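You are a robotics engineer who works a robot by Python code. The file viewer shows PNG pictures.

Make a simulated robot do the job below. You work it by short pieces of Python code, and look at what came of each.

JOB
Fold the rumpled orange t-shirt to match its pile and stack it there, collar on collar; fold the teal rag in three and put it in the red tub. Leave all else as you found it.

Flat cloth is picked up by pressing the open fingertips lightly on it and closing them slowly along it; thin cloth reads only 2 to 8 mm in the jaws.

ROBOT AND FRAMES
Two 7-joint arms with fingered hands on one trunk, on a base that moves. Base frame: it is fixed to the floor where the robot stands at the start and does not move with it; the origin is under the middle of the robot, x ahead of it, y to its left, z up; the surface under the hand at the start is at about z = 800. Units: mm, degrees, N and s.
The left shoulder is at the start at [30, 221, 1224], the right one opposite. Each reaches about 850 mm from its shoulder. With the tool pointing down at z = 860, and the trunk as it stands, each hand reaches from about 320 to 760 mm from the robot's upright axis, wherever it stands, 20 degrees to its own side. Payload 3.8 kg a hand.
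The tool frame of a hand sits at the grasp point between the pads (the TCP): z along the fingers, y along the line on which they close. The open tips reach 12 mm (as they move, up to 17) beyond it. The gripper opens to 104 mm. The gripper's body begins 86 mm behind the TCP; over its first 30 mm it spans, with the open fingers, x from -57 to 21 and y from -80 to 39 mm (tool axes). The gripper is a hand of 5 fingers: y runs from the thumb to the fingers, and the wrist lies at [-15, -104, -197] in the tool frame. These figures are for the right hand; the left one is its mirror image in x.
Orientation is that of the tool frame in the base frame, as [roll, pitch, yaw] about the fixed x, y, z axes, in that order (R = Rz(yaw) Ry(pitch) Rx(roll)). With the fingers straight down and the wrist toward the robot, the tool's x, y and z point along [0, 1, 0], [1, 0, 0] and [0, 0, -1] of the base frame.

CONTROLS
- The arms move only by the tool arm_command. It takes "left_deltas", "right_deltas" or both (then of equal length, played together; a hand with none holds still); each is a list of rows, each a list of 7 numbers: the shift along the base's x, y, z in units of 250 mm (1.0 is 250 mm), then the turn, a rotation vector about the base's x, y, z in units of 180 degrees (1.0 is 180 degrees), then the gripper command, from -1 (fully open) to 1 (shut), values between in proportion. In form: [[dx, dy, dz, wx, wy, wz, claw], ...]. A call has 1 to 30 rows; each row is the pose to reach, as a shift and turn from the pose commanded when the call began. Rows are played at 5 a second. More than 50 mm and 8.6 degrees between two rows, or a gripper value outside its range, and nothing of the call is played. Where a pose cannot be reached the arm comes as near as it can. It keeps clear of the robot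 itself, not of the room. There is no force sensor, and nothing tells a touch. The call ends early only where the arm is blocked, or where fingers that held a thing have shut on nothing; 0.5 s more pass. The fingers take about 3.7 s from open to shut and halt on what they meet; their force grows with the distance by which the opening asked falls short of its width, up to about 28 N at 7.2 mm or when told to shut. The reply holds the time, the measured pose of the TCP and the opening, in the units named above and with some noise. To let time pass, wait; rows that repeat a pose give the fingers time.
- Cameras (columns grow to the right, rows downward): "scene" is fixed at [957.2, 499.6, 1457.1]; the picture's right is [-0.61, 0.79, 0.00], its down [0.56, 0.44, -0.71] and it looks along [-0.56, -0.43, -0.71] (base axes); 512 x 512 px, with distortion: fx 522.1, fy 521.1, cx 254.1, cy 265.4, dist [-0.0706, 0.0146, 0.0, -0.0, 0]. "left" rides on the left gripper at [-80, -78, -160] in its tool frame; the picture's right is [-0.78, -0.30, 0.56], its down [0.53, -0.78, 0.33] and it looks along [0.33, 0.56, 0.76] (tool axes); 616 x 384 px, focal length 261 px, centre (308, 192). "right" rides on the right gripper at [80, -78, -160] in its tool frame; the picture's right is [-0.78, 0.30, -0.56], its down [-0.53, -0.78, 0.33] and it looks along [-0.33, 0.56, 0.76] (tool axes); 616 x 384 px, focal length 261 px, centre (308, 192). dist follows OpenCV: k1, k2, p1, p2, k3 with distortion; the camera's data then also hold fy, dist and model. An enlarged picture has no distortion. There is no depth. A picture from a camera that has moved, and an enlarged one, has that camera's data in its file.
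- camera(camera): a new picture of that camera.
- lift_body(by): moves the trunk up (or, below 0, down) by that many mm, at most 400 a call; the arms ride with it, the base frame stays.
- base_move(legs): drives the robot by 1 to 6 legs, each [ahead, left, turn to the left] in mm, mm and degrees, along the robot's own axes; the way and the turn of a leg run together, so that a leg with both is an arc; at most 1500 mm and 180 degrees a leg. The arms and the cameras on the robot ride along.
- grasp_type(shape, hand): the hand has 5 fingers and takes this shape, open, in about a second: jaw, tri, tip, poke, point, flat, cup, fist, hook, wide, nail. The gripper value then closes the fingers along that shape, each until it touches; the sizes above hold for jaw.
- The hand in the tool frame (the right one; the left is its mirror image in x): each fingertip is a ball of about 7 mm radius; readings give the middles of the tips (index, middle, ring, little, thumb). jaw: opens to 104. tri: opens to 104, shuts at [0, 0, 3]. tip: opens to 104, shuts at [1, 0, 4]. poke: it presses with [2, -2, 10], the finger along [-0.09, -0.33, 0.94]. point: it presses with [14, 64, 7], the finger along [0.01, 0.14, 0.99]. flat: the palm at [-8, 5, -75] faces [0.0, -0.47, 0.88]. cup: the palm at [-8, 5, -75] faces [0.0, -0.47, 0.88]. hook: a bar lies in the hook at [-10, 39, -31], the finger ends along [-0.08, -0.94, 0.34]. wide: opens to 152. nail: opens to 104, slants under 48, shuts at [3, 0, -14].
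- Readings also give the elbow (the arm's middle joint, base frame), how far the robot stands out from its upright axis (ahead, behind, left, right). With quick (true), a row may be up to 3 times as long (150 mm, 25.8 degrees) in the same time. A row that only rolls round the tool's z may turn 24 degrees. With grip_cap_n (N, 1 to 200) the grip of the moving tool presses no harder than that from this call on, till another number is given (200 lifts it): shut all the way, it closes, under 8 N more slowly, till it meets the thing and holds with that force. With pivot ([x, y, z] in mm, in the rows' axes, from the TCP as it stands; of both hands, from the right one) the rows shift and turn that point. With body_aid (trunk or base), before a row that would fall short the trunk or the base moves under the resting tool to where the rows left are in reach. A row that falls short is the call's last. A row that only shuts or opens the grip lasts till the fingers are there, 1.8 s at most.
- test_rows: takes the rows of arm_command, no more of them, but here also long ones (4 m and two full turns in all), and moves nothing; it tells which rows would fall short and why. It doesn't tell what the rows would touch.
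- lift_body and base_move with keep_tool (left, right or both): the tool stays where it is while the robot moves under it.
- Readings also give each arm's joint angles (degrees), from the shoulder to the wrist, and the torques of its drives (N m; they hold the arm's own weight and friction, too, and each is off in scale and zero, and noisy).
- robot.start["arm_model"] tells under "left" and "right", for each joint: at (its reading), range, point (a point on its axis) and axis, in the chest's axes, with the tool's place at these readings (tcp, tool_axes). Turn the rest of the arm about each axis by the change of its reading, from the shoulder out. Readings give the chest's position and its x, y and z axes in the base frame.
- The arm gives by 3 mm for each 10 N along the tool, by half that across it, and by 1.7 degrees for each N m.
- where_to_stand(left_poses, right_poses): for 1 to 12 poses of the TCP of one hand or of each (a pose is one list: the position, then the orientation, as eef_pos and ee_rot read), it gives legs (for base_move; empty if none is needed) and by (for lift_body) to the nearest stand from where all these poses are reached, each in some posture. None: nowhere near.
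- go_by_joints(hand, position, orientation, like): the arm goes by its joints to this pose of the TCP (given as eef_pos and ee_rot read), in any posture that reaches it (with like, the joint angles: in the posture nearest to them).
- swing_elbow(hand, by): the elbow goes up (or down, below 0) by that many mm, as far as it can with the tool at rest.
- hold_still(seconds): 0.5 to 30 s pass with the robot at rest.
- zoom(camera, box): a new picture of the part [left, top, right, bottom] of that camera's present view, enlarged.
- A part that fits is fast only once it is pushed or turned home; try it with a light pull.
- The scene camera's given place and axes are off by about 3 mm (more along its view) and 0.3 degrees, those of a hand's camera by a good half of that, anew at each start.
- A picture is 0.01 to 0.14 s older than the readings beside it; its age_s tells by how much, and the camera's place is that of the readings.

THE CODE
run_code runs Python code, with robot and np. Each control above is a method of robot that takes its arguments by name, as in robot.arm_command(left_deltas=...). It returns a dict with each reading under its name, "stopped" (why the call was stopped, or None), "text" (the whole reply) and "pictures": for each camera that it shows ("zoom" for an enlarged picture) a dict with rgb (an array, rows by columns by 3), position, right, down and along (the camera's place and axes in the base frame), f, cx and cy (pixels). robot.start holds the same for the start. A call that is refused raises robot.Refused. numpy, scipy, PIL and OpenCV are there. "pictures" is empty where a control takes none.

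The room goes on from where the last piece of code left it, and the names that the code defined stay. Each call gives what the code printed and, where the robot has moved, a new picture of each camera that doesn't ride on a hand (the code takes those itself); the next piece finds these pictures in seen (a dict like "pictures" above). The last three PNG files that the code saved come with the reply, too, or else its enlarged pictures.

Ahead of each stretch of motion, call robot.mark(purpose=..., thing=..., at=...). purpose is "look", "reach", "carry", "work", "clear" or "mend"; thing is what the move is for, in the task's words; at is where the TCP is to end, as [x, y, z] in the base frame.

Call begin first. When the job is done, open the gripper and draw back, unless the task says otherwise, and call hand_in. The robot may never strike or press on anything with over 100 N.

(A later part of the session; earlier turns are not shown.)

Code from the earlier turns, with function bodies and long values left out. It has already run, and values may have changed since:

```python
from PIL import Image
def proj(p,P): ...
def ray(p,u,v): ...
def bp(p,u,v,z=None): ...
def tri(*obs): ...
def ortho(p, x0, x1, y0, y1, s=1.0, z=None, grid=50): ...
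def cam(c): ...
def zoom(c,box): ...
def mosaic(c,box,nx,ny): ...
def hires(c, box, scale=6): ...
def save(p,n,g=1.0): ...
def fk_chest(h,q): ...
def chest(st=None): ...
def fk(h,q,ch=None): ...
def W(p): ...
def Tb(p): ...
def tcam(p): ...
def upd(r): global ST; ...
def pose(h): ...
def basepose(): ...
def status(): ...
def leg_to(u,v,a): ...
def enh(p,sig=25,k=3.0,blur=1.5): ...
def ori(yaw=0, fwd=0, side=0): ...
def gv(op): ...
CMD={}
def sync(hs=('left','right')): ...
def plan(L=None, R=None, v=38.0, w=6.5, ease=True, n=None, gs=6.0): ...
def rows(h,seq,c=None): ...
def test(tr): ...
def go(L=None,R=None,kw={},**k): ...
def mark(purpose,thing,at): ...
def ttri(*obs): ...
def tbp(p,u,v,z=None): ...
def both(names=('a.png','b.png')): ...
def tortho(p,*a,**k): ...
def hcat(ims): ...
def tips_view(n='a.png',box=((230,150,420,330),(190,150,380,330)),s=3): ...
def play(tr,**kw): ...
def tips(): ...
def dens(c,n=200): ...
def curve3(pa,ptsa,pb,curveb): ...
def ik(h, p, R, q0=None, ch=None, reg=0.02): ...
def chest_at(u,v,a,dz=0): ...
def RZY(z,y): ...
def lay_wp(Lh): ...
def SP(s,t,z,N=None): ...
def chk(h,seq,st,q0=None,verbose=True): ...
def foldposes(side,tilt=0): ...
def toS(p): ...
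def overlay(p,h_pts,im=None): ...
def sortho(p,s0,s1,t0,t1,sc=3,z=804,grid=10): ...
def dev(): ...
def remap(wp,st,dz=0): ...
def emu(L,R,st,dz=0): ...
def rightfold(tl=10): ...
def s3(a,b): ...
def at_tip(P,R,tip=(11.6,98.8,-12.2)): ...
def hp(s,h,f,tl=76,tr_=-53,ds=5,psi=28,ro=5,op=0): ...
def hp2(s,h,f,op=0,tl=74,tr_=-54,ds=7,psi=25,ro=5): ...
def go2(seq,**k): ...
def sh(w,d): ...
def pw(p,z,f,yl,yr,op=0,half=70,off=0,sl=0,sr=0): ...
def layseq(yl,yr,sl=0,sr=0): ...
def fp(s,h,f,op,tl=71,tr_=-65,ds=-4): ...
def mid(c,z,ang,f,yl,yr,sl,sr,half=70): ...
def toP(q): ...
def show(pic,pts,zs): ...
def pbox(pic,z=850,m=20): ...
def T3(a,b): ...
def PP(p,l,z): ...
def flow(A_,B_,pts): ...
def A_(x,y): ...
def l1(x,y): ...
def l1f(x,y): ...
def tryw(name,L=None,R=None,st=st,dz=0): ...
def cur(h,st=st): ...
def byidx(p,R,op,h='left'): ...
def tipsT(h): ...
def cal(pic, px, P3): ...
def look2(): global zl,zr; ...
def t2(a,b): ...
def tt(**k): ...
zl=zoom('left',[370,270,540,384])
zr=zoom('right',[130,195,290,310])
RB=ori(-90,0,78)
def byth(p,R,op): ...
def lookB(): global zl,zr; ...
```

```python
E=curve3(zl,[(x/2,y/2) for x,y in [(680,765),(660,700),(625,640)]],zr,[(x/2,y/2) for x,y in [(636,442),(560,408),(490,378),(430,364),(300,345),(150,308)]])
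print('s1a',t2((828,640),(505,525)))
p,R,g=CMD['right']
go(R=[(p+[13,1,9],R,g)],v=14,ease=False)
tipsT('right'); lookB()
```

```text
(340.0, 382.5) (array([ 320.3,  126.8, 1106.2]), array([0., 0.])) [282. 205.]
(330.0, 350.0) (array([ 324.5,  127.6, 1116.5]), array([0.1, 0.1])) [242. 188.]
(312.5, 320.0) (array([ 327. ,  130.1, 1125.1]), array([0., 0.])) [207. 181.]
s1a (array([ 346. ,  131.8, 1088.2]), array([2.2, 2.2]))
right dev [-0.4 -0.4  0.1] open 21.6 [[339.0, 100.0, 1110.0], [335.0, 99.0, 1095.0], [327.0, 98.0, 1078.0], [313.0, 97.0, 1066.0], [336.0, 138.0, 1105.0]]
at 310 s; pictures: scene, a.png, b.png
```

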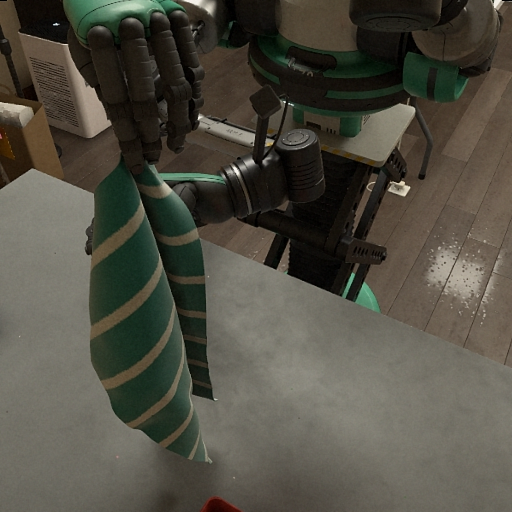

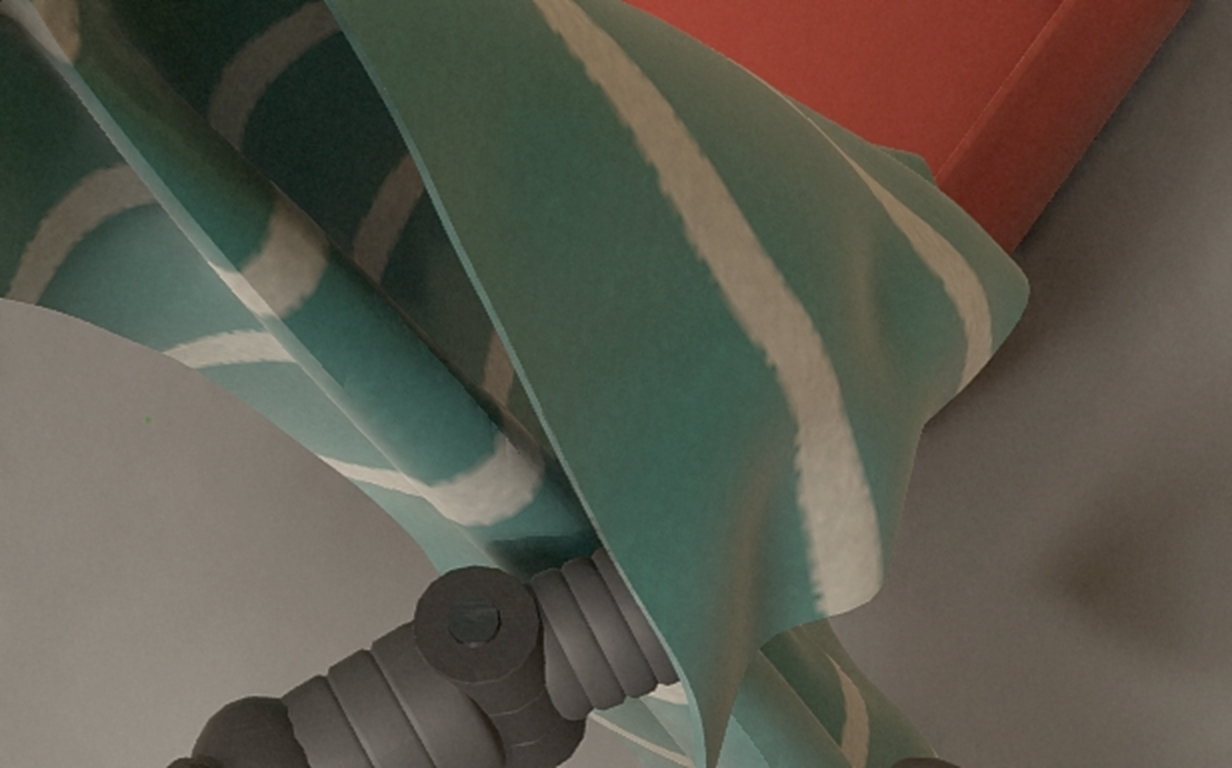

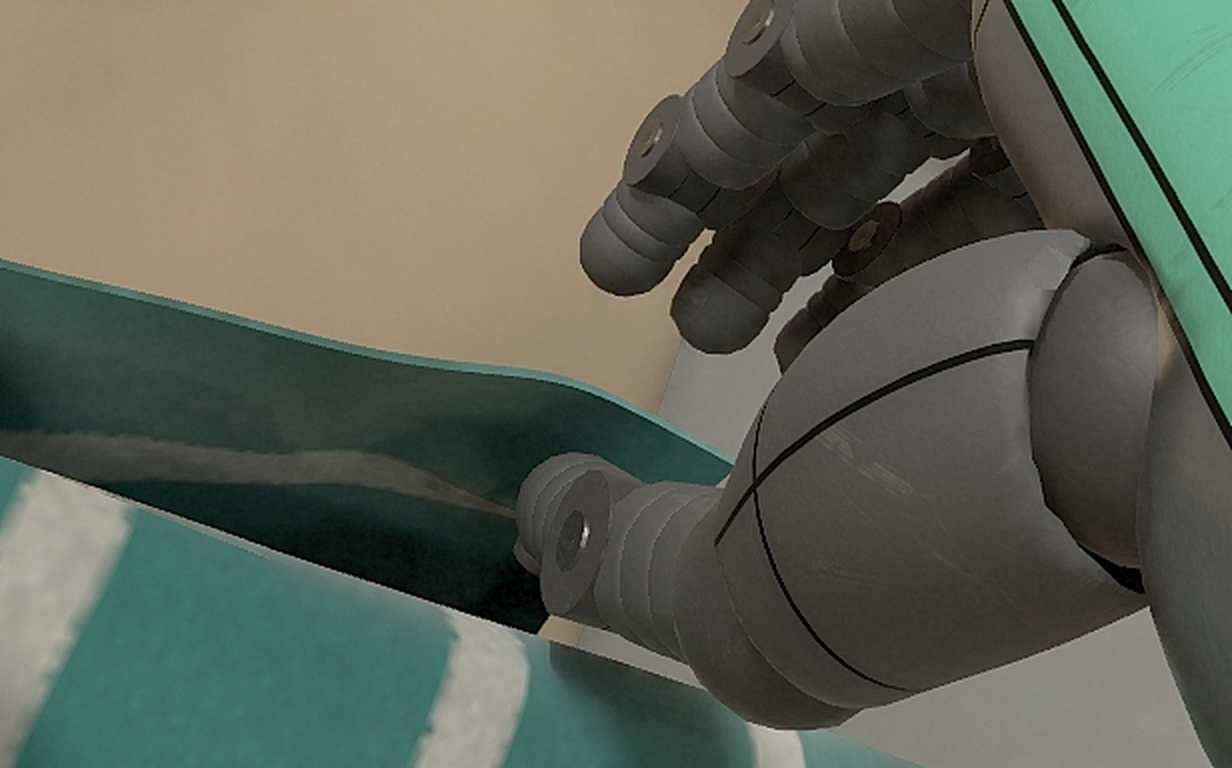

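```python
p,R,g=CMD['right']
play(plan(R=[(p+[0,5,0],R,0)],gs=5,ease=False))
tipsT('right')
mark('work','teal rag',[330,-12,1250])
seq=[(([330,180,1247],ori(22,28),0),([338,85,1125],ori(-55,0,66),0)),
     (([330,172,1250],ori(-8,30),0),([338,35,1175],ori(-15,12,42),0)),
     (([330,165,1250],ori(-15,32),0),([330,-10,1250],ori(15,32,5),0))]
go2(seq,v=22,w=6.5)
status()
P=both()
```

```text
right dev [ 0.  -0.4  0.5] open 0.0 [[341.0, 120.0, 1112.0], [337.0, 120.0, 1094.0], [329.0, 123.0, 1078.0], [312.0, 123.0, 1067.0], [338.0, 132.0, 1104.0]]
left [ 330.   164.4 1250.2] [1.481e+02 1.000e-01 7.510e+01] open 0.0 q [123.3, 42.7, -88.2, 95.6, 63.0, -55.5, 50.1] elbow [ -48.  472. 1258.]
right [ 329.8  -11.  1250.3] [148.   -4.8 105.2] open 0.0 q [103.0, 39.5, -62.5, 95.7, 54.2, -65.5, 45.1] elbow [ -18. -312. 1192.]
base [-306.5   72.5   -0. ] chest [-298.   73. 1160.] [0.9831, 0.1262, -0.1323] t 316.4 stopped None
at 318 s; pictures: scene, a.png, b.png
```

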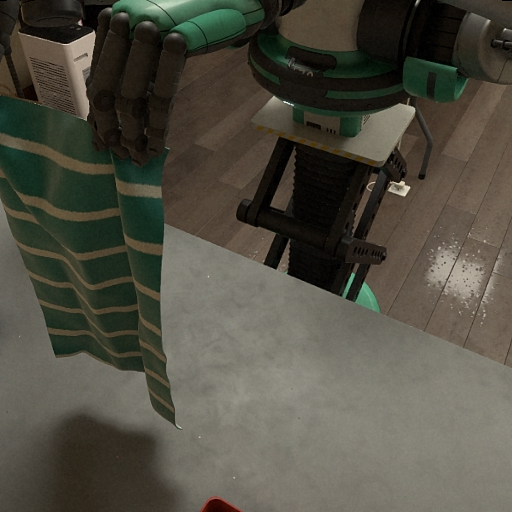

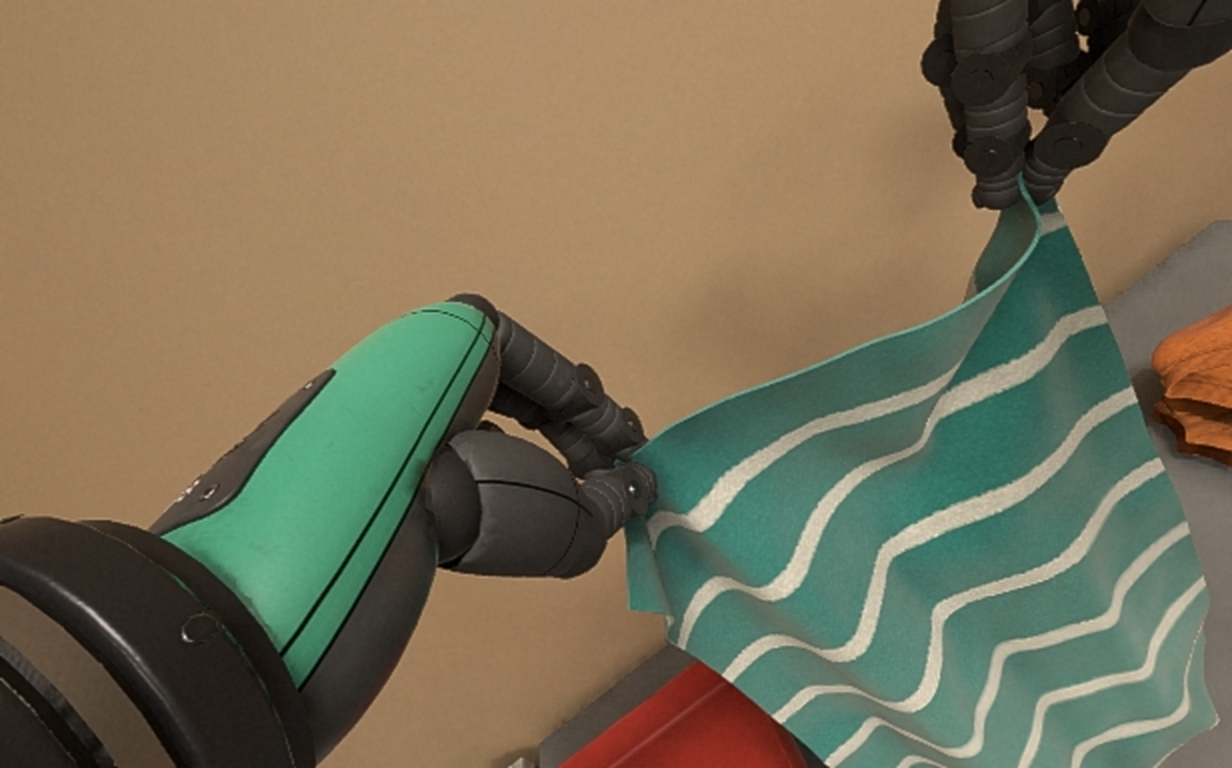

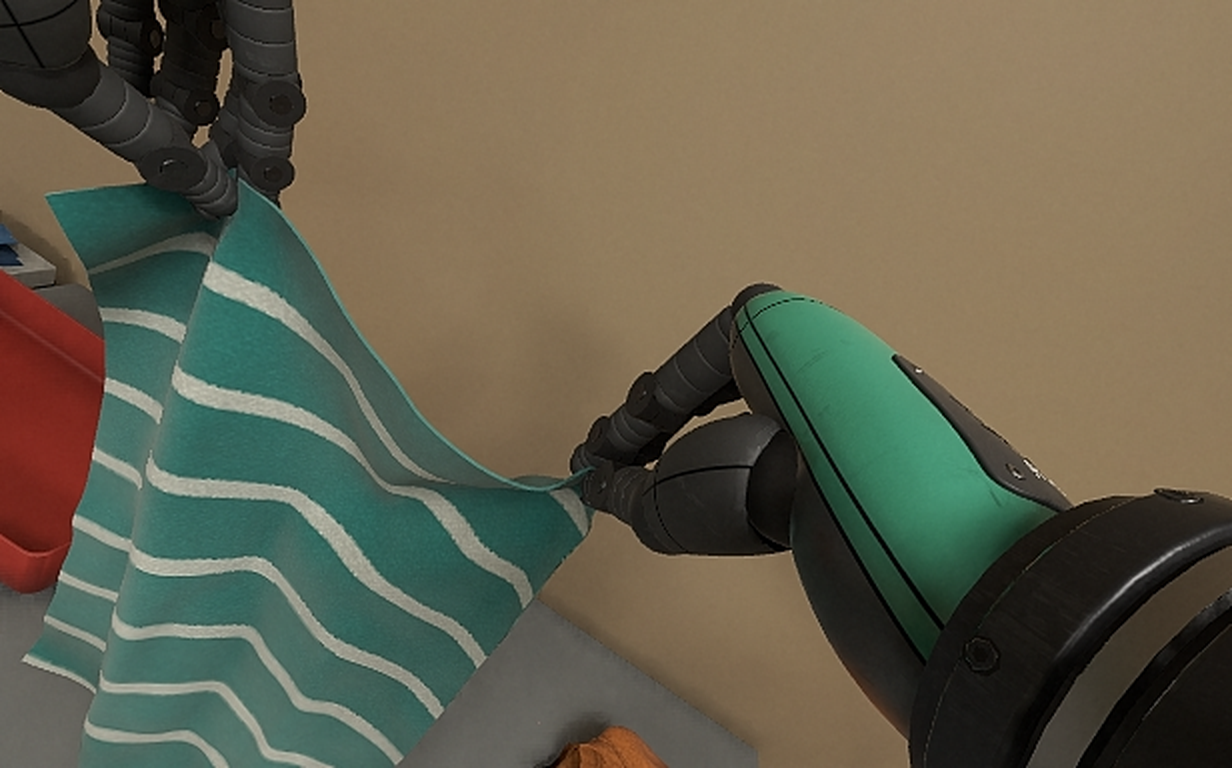

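```python
P=both()
zl,zr=P
E=curve3(zl,[(x/2,y/2) for x,y in [(648,440),(700,410),(760,385),(840,355),(920,326),(990,288),(1030,255),(1038,220),(1022,183)]],zr,[(x/2,y/2) for x,y in [(238,180),(275,205),(310,255),(345,315),(400,390),(450,450),(500,482),(545,488),(575,480),(592,470)]])
print('arc',np.linalg.norm(np.diff(E,axis=0),axis=1).sum(),'chord',np.linalg.norm(E[-1]-E[0]))
print('A',t2((630,610),(47,195)))
for a,b in [((1102,315),(527,595)),((1133,395),(481,660)),((1162,465),(440,712)),((1187,527),(402,757))]: print(t2(a,b))
s=cam('scene')
print('D',ttri((s,181,428),(zr,22/2,658/2)),'C',ttri((s,55,356),(zl,1217/2,722/2)))
tipsT('left');tipsT('right')
```

```text
(324.0, 220.0) (array([ 373. ,  153.6, 1234.1]), array([0., 0.])) [149. 119.]
(350.0, 205.0) (array([ 347.2,  126.7, 1243.4]), array([0., 0.])) [158. 133.]
(380.0, 192.5) (array([ 332. ,  104.1, 1244.1]), array([0., 0.])) [170. 154.]
(420.0, 177.5) (array([ 326.3,   76.4, 1236.5]), array([0., 0.])) [194. 187.]
(460.0, 163.0) (array([ 329.5,   46.3, 1222.8]), array([0.1, 0.1])) [222. 222.]
(495.0, 144.0) (array([ 299.6,   38.6, 1242.6]), array([2.2, 2.2])) [226. 225.]
(515.0, 127.5) (array([ 282.9,   36.9, 1255.8]), array([2.2, 2.2])) [225. 225.]
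(519.0, 110.0) (array([ 274.4,   37.3, 1265.9]), array([0., 0.])) [222. 222.]
(511.0, 91.5) (array([ 254.4,   53.2, 1288.7]), array([0., 0.])) [190. 181.]
arc 233.65403304719766 chord 164.70361258940258
A (array([ 302.7,  187. , 1230.5]), array([3.8, 3.8]))
(array([ 335.3,  -17.3, 1173. ]), array([3.2, 3.2]))
(array([ 340.6,  -21.8, 1118.8]), array([1.9, 1.9]))
(array([ 342.8,  -23.8, 1066.8]), array([1.7, 1.7]))
(array([ 343.5,  -24.4, 1015.5]), array([1.6, 1.6]))
D (array([354.9, 203.4, 873.9]), array([5., 5.])) C (array([347.2,  -6.5, 853.9]), array([17.9, 17.9]))
left dev [ 0.  -0.6  0.2] open 0.0 [[338.0, 154.0, 1251.0], [334.0, 172.0, 1247.0], [337.0, 191.0, 1249.0], [337.0, 207.0, 1261.0], [329.0, 161.0, 1249.0]]
right dev [-0.2 -1.   0.3] open 0.0 [[332.0, -3.0, 1249.0], [338.0, -15.0, 1248.0], [336.0, -38.0, 1247.0], [336.0, -54.0, 1259.0], [328.0, -10.0, 1246.0]]
at 320 s; pictures: a.png, b.png
```

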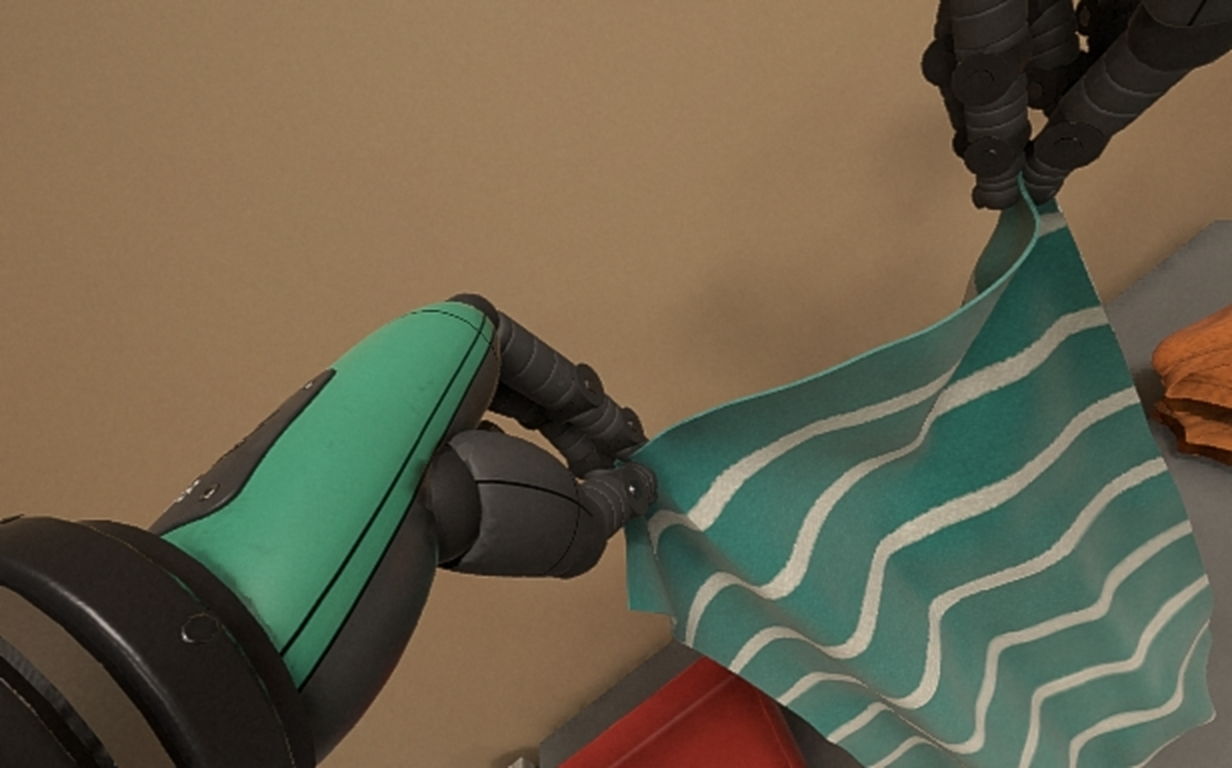

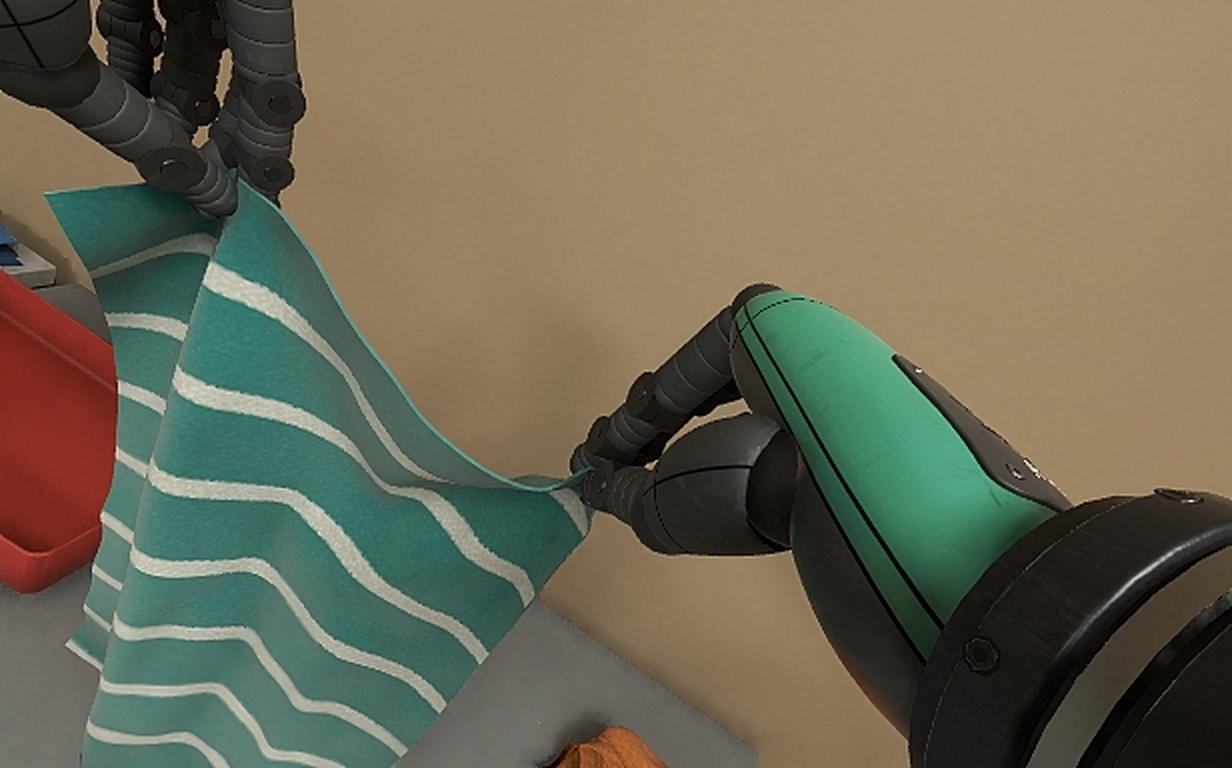

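```python
VC=68
def rw(u,z,f,half=94,op=0,yaw=15,sl=0,sr=0,vc=None,du=0):
    vc=VC if vc is None else vc
    return ([u+du,vc+half,z],ori(-yaw,f,sl),op),([u-du,vc-half,z],ori(yaw,f,sr),op)
seq=[rw(440,1225,34),rw(445,1190,32),rw(300,1045,18),rw(140,905,2),rw(175,900,-10),rw(240,865,-22),rw(275,830,-28)]
print(tt(L=[a for a,b in seq],R=[b for a,b in seq]))
mark('work','teal rag',[140,VC-94,905])
go2([rw(435,1235,32,half=94,sl=5,sr=3)],v=16)
status()
P=both()
```

```text
ok
left [ 434.8  161.6 1235.4] [147.8  -4.9  75.1] open 0.0 q [118.7, 27.5, -90.3, 67.4, 65.5, -46.0, 34.6] elbow [  -4.  404. 1252.]
right [ 434.6  -26.8 1234.8] [147.9  -3.1 105.3] open 0.0 q [103.7, 28.0, -64.8, 67.6, 57.0, -53.7, 28.8] elbow [   9. -260. 1195.]
base [-306.5   72.5   -0. ] chest [-298.   74. 1159.] [0.983, 0.1262, -0.1333] t 322.6 stopped None
at 324 s; pictures: scene, a.png, b.png
```

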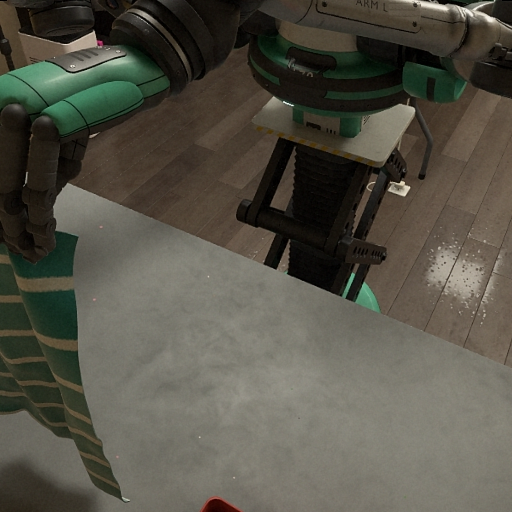

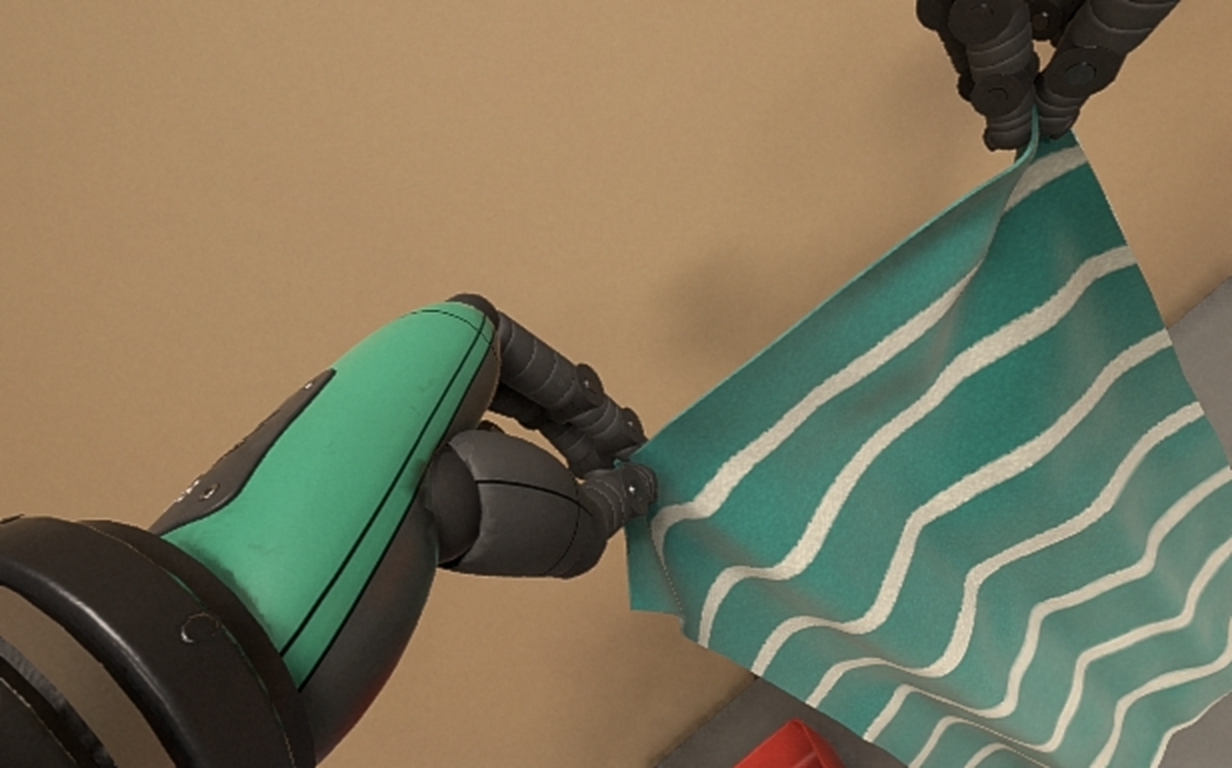

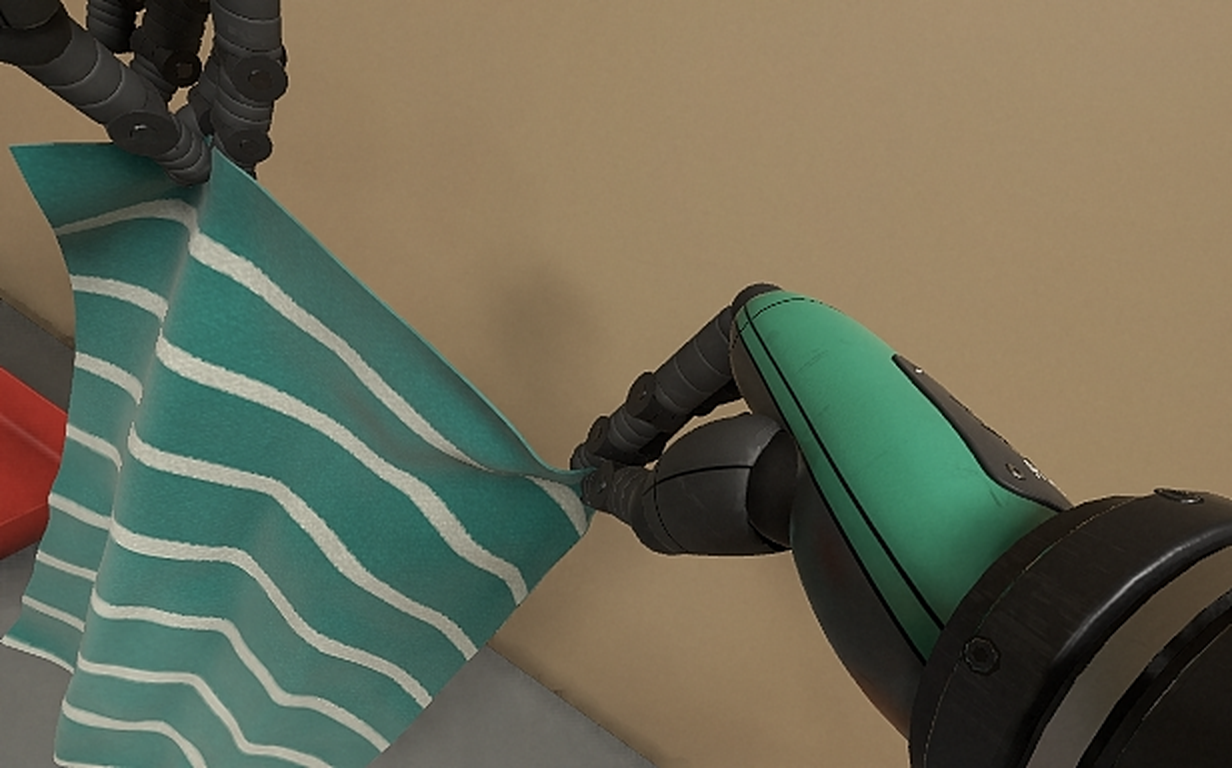

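```python
H=93
go2([rw(440,1195,32,H,sl=5,sr=3),rw(395,1140,28,H,sl=4,sr=2),rw(280,1030,16,H,sl=3),rw(130,890,2,H)],v=26)
status()
P=both(); zs=zoom('scene',[0,200,312,512]); Image.fromarray((255*(zs['rgb']/255.)**0.8).astype(np.uint8)).resize((1024,1024),Image.LANCZOS).save('c.png')
```

```text
left [128.6 160.9 891.1] [178.2  -0.2  74.9] open 0.0 q [100.4, 53.4, -106.8, 132.2, 42.8, -64.9, 77.0] elbow [ -62.  513. 1157.]
right [129.6 -25.9 890. ] [177.8  -0.2 104.9] open 0.0 q [74.8, 57.7, -81.5, 133.1, 38.8, -71.5, 65.5] elbow [ -89. -379. 1090.]
base [-306.5   72.4   -0. ] chest [-298.   73. 1161.] [0.9832, 0.1262, -0.1317] t 328.9 stopped None
at 329 s; pictures: scene, a.png, b.png, c.png
```

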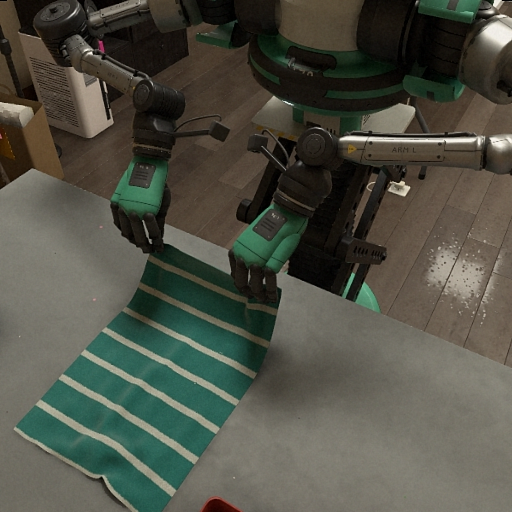

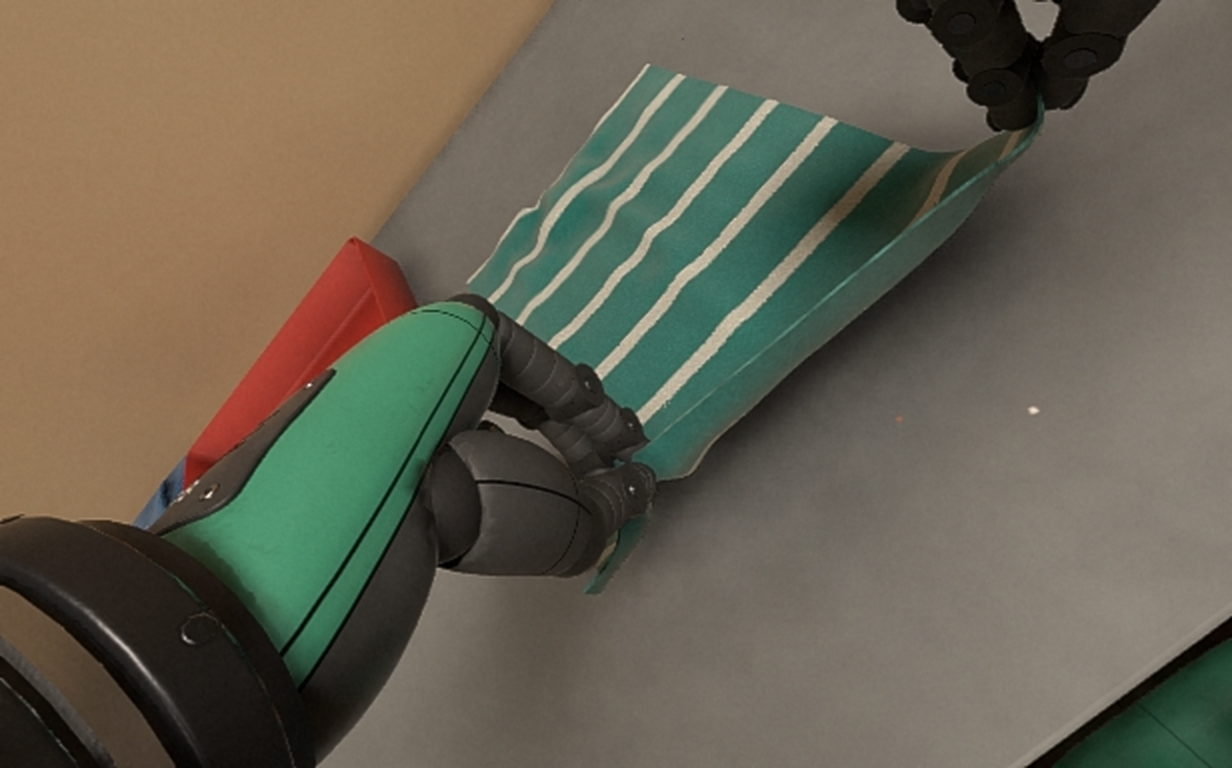

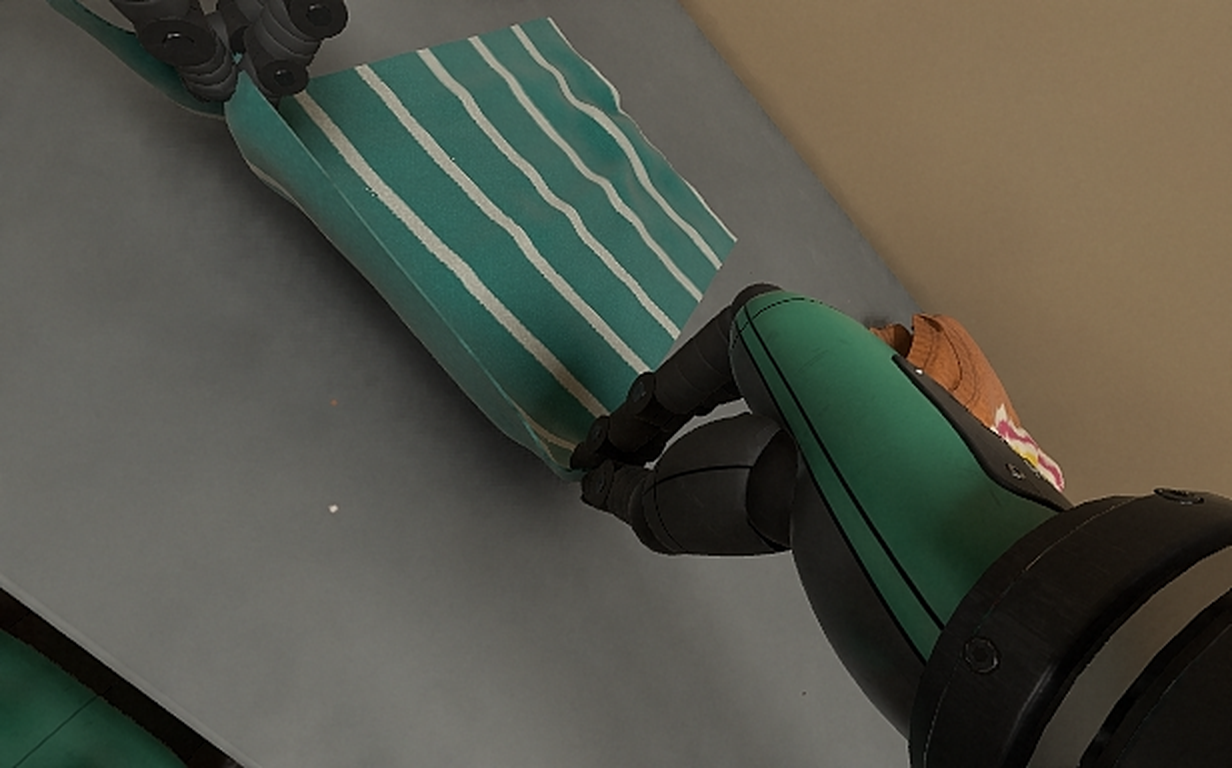

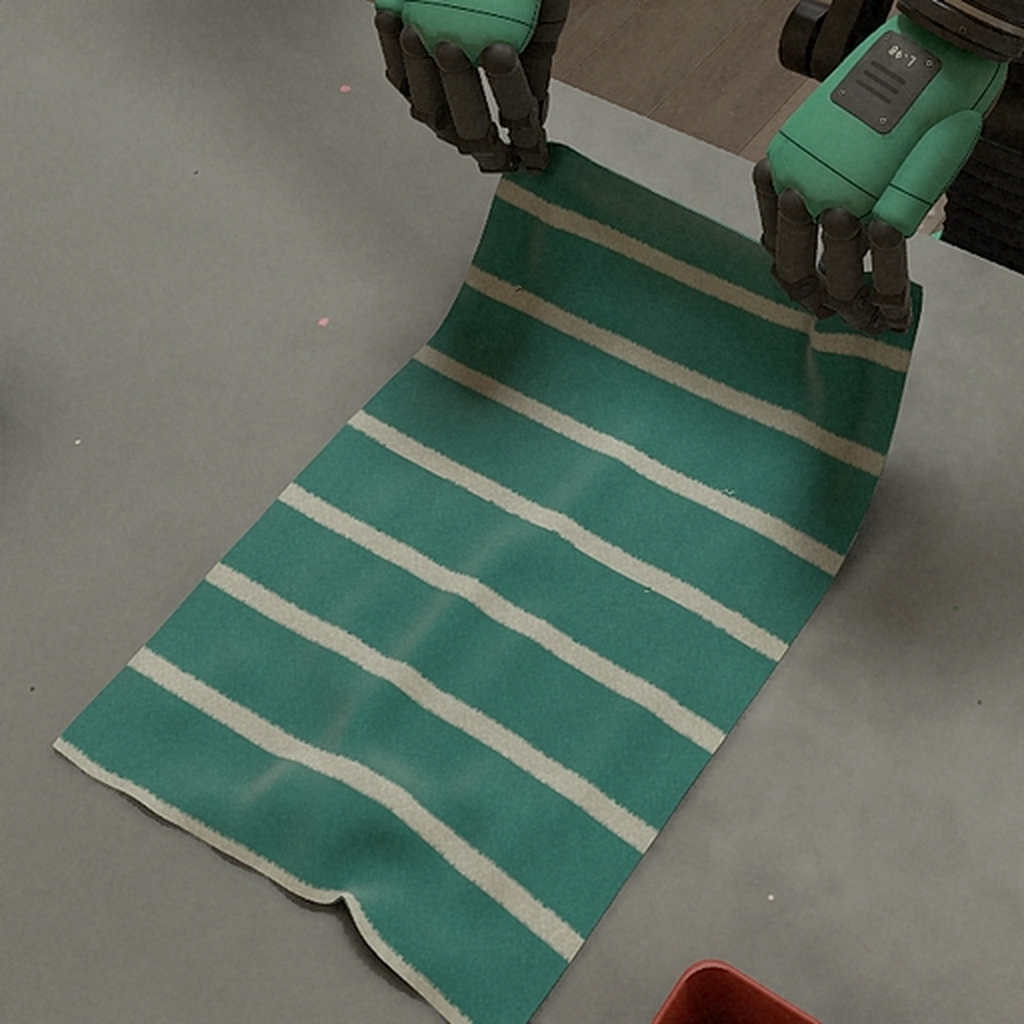

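```python
HS3=hires('scene',[0,225,300,512],3)
tortho(HS3,80,500,-90,290,2.6,z=803,grid=20).save('a.png')
zl=zoom('left',[220,20,480,220]); zr=zoom('right',[130,0,390,220])
Image.fromarray(np.hstack([np.array(tortho(p,80,500,-90,290,2.2,z=803,grid=20)) for p in (zl,zr)])).save('b.png')
S=zs
for n,px in [('far right',(53,745)),('s7 r',(135,658)),('s6 r',(212,574)),('s5 r',(285,493)),('s4 r',(355,418)),('s3 r',(420,352)),('s7 l',(577,952)),('s6 l',(650,840)),('s5 l',(720,744)),('s4 l',(785,653)),('s3 l',(840,565))]:
    print(n,tbp(S,px[0]/2,px[1]/2,803).round(1))
print('far left',tbp(P[0],467/2,282/2,803).round(),tbp(P[1],550/2,18/2,803).round(),'far right',tbp(P[0],647/2,65/2,803).round(),tbp(P[1],737/2,240/2,803).round())
print('A',ttri((S,922/2,286/2),(P[0],585/2,593/2)),'s1 l',ttri((S,908/2,362/2),(P[0],606/2,555/2)))
```

```text
far right [454.  -23.7 803. ]
s7 r [407.4 -25.3 803. ]
s6 r [359.2 -27.8 803. ]
s5 r [309.1 -31.  803. ]
s4 r [258.2 -33.2 803. ]
s3 r [209.1 -33.8 803. ]
s7 l [409.7 217.6 803. ]
s6 l [359.1 216.2 803. ]
s5 l [310.  217.5 803. ]
s4 l [259.7 218.4 803. ]
s3 l [208.5 216.2 803. ]
far left [457. 213. 803.] [473. 212. 803.] far right [457. -28. 803.] [472. -33. 803.]
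A (array([108. , 199.1, 888. ]), array([1.3, 1.3])) s1 l (array([129. , 202.1, 856.5]), array([3.4, 3.4]))
at 329 s; pictures: a.png, b.png
```

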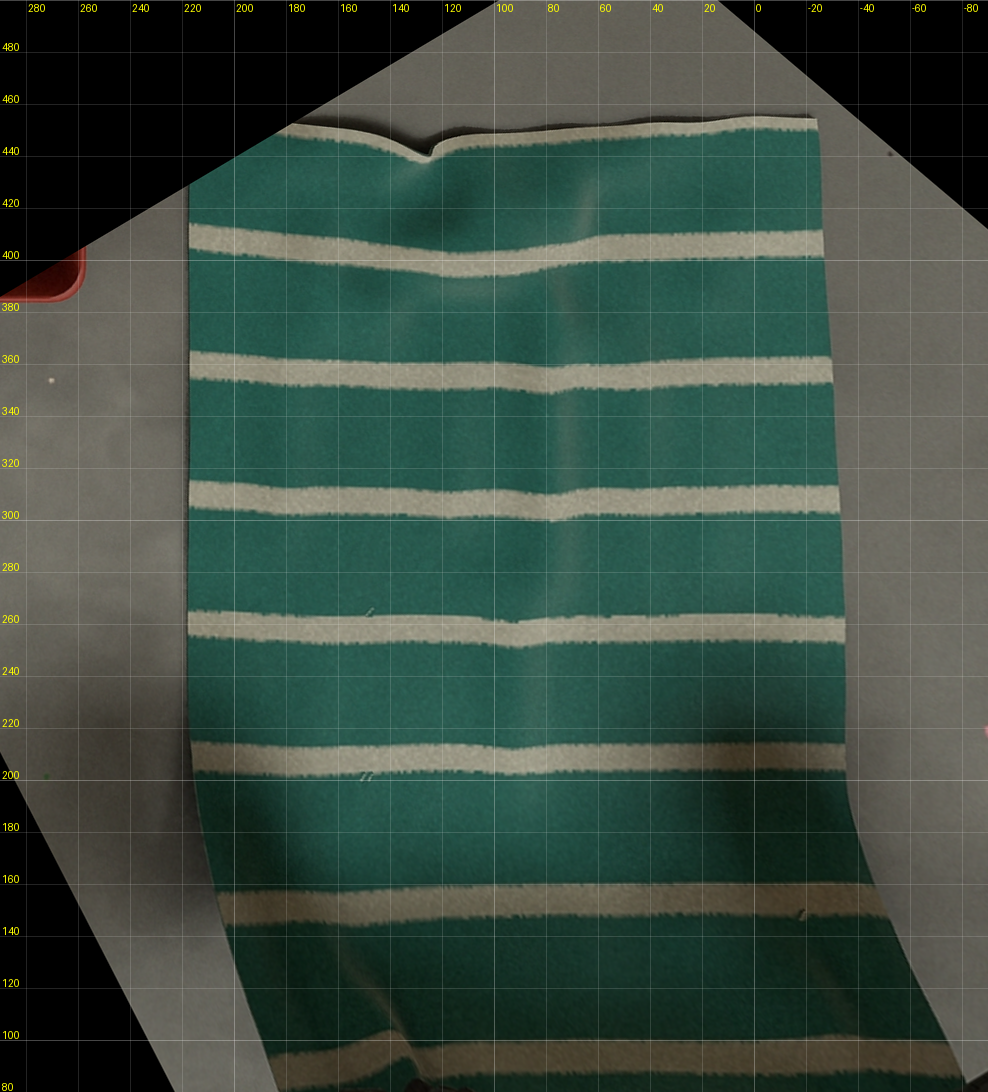

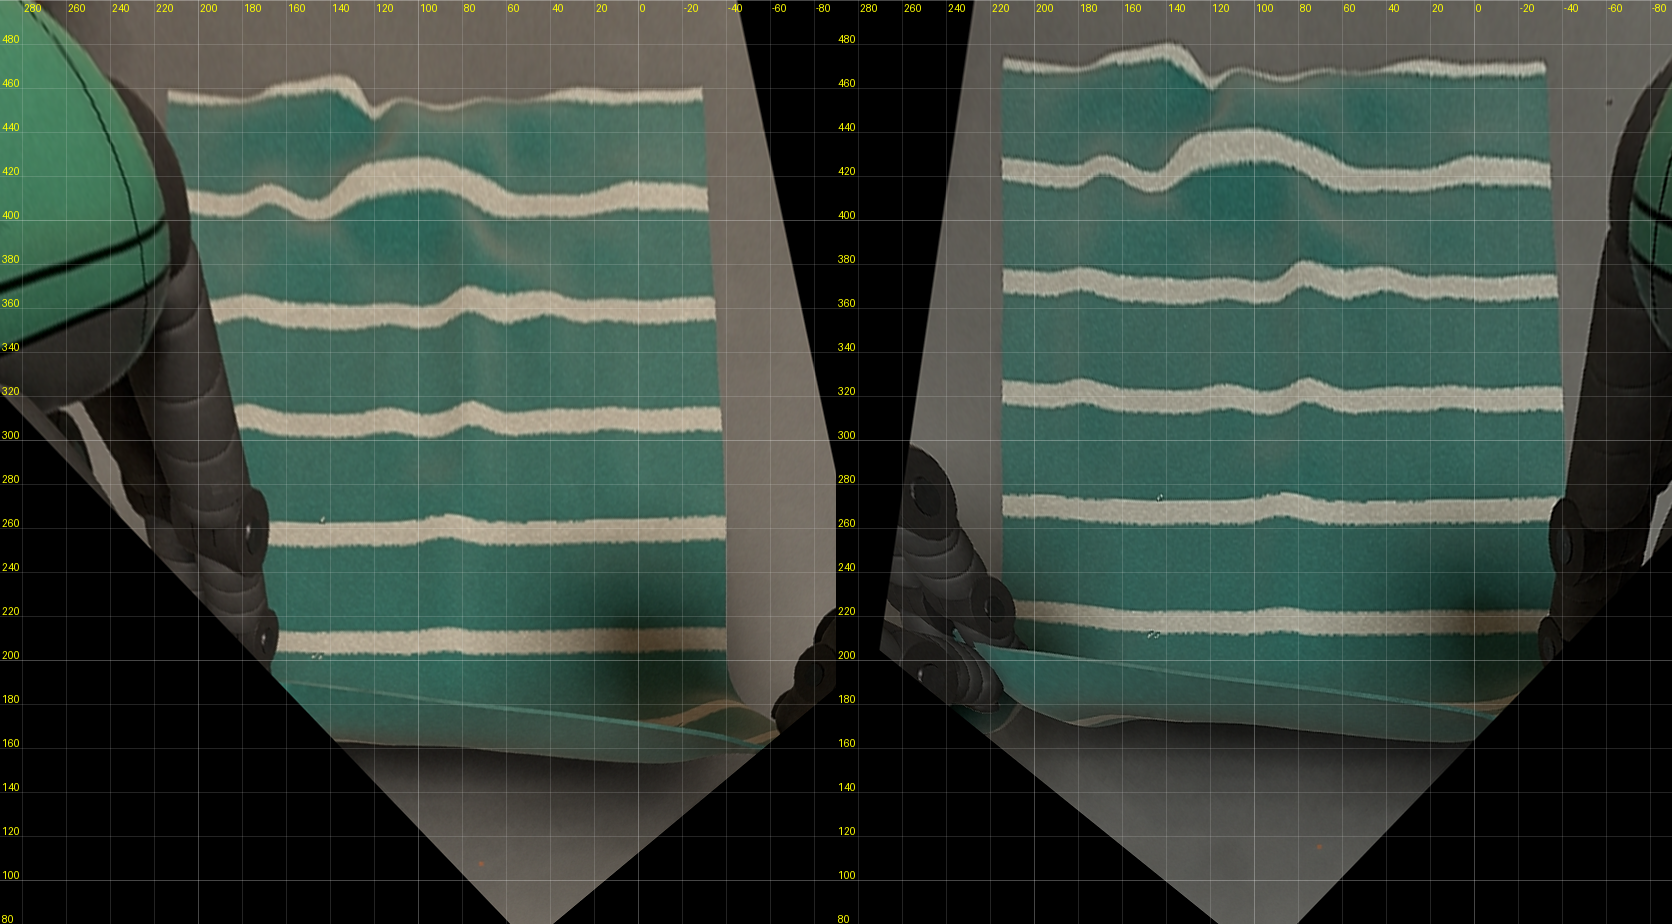

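```python
seq=[rw(175,903,-8,H,vc=71),rw(222,895,-16,H,vc=73),rw(264,866,-23,H,vc=74),rw(291,830,-26,H,vc=74)]
mark('work','teal rag, first fold',seq[-1][1][0])
go2(seq,v=17)
status()
P=both(); zs=zoom('scene',[0,230,282,512]); Image.fromarray((255*(zs['rgb']/255.)**0.8).astype(np.uint8)).resize((1024,1024),Image.LANCZOS).save('c.png')
tipsT('left');tipsT('right')
```

```text
left [290.7 166.5 831.1] [-153.9   -0.2   74.8] open 0.0 q [92.5, 19.8, -100.0, 59.9, 86.5, -67.7, 26.6] elbow [  23.  367. 1125.]
right [290.8 -19.4 830.5] [-1.541e+02 -1.000e-01  1.051e+02] open 0.0 q [81.3, 20.3, -79.4, 60.5, 69.8, -76.5, 24.9] elbow [  15. -221. 1081.]
base [-306.5   72.5   -0. ] chest [-298.   73. 1160.] [0.9832, 0.1262, -0.1321] t 331.9 stopped None
left dev [-0.3 -0.5  1.1] open 0.0 [[295.0, 157.0, 821.0], [287.0, 178.0, 834.0], [297.0, 193.0, 831.0], [309.0, 206.0, 841.0], [292.0, 160.0, 830.0]]
right dev [-0.2 -0.4  0.5] open 0.0 [[289.0, -11.0, 824.0], [296.0, -27.0, 822.0], [297.0, -47.0, 831.0], [309.0, -59.0, 842.0], [288.0, -20.0, 828.0]]
at 332 s; pictures: scene, a.png, b.png, c.png
```

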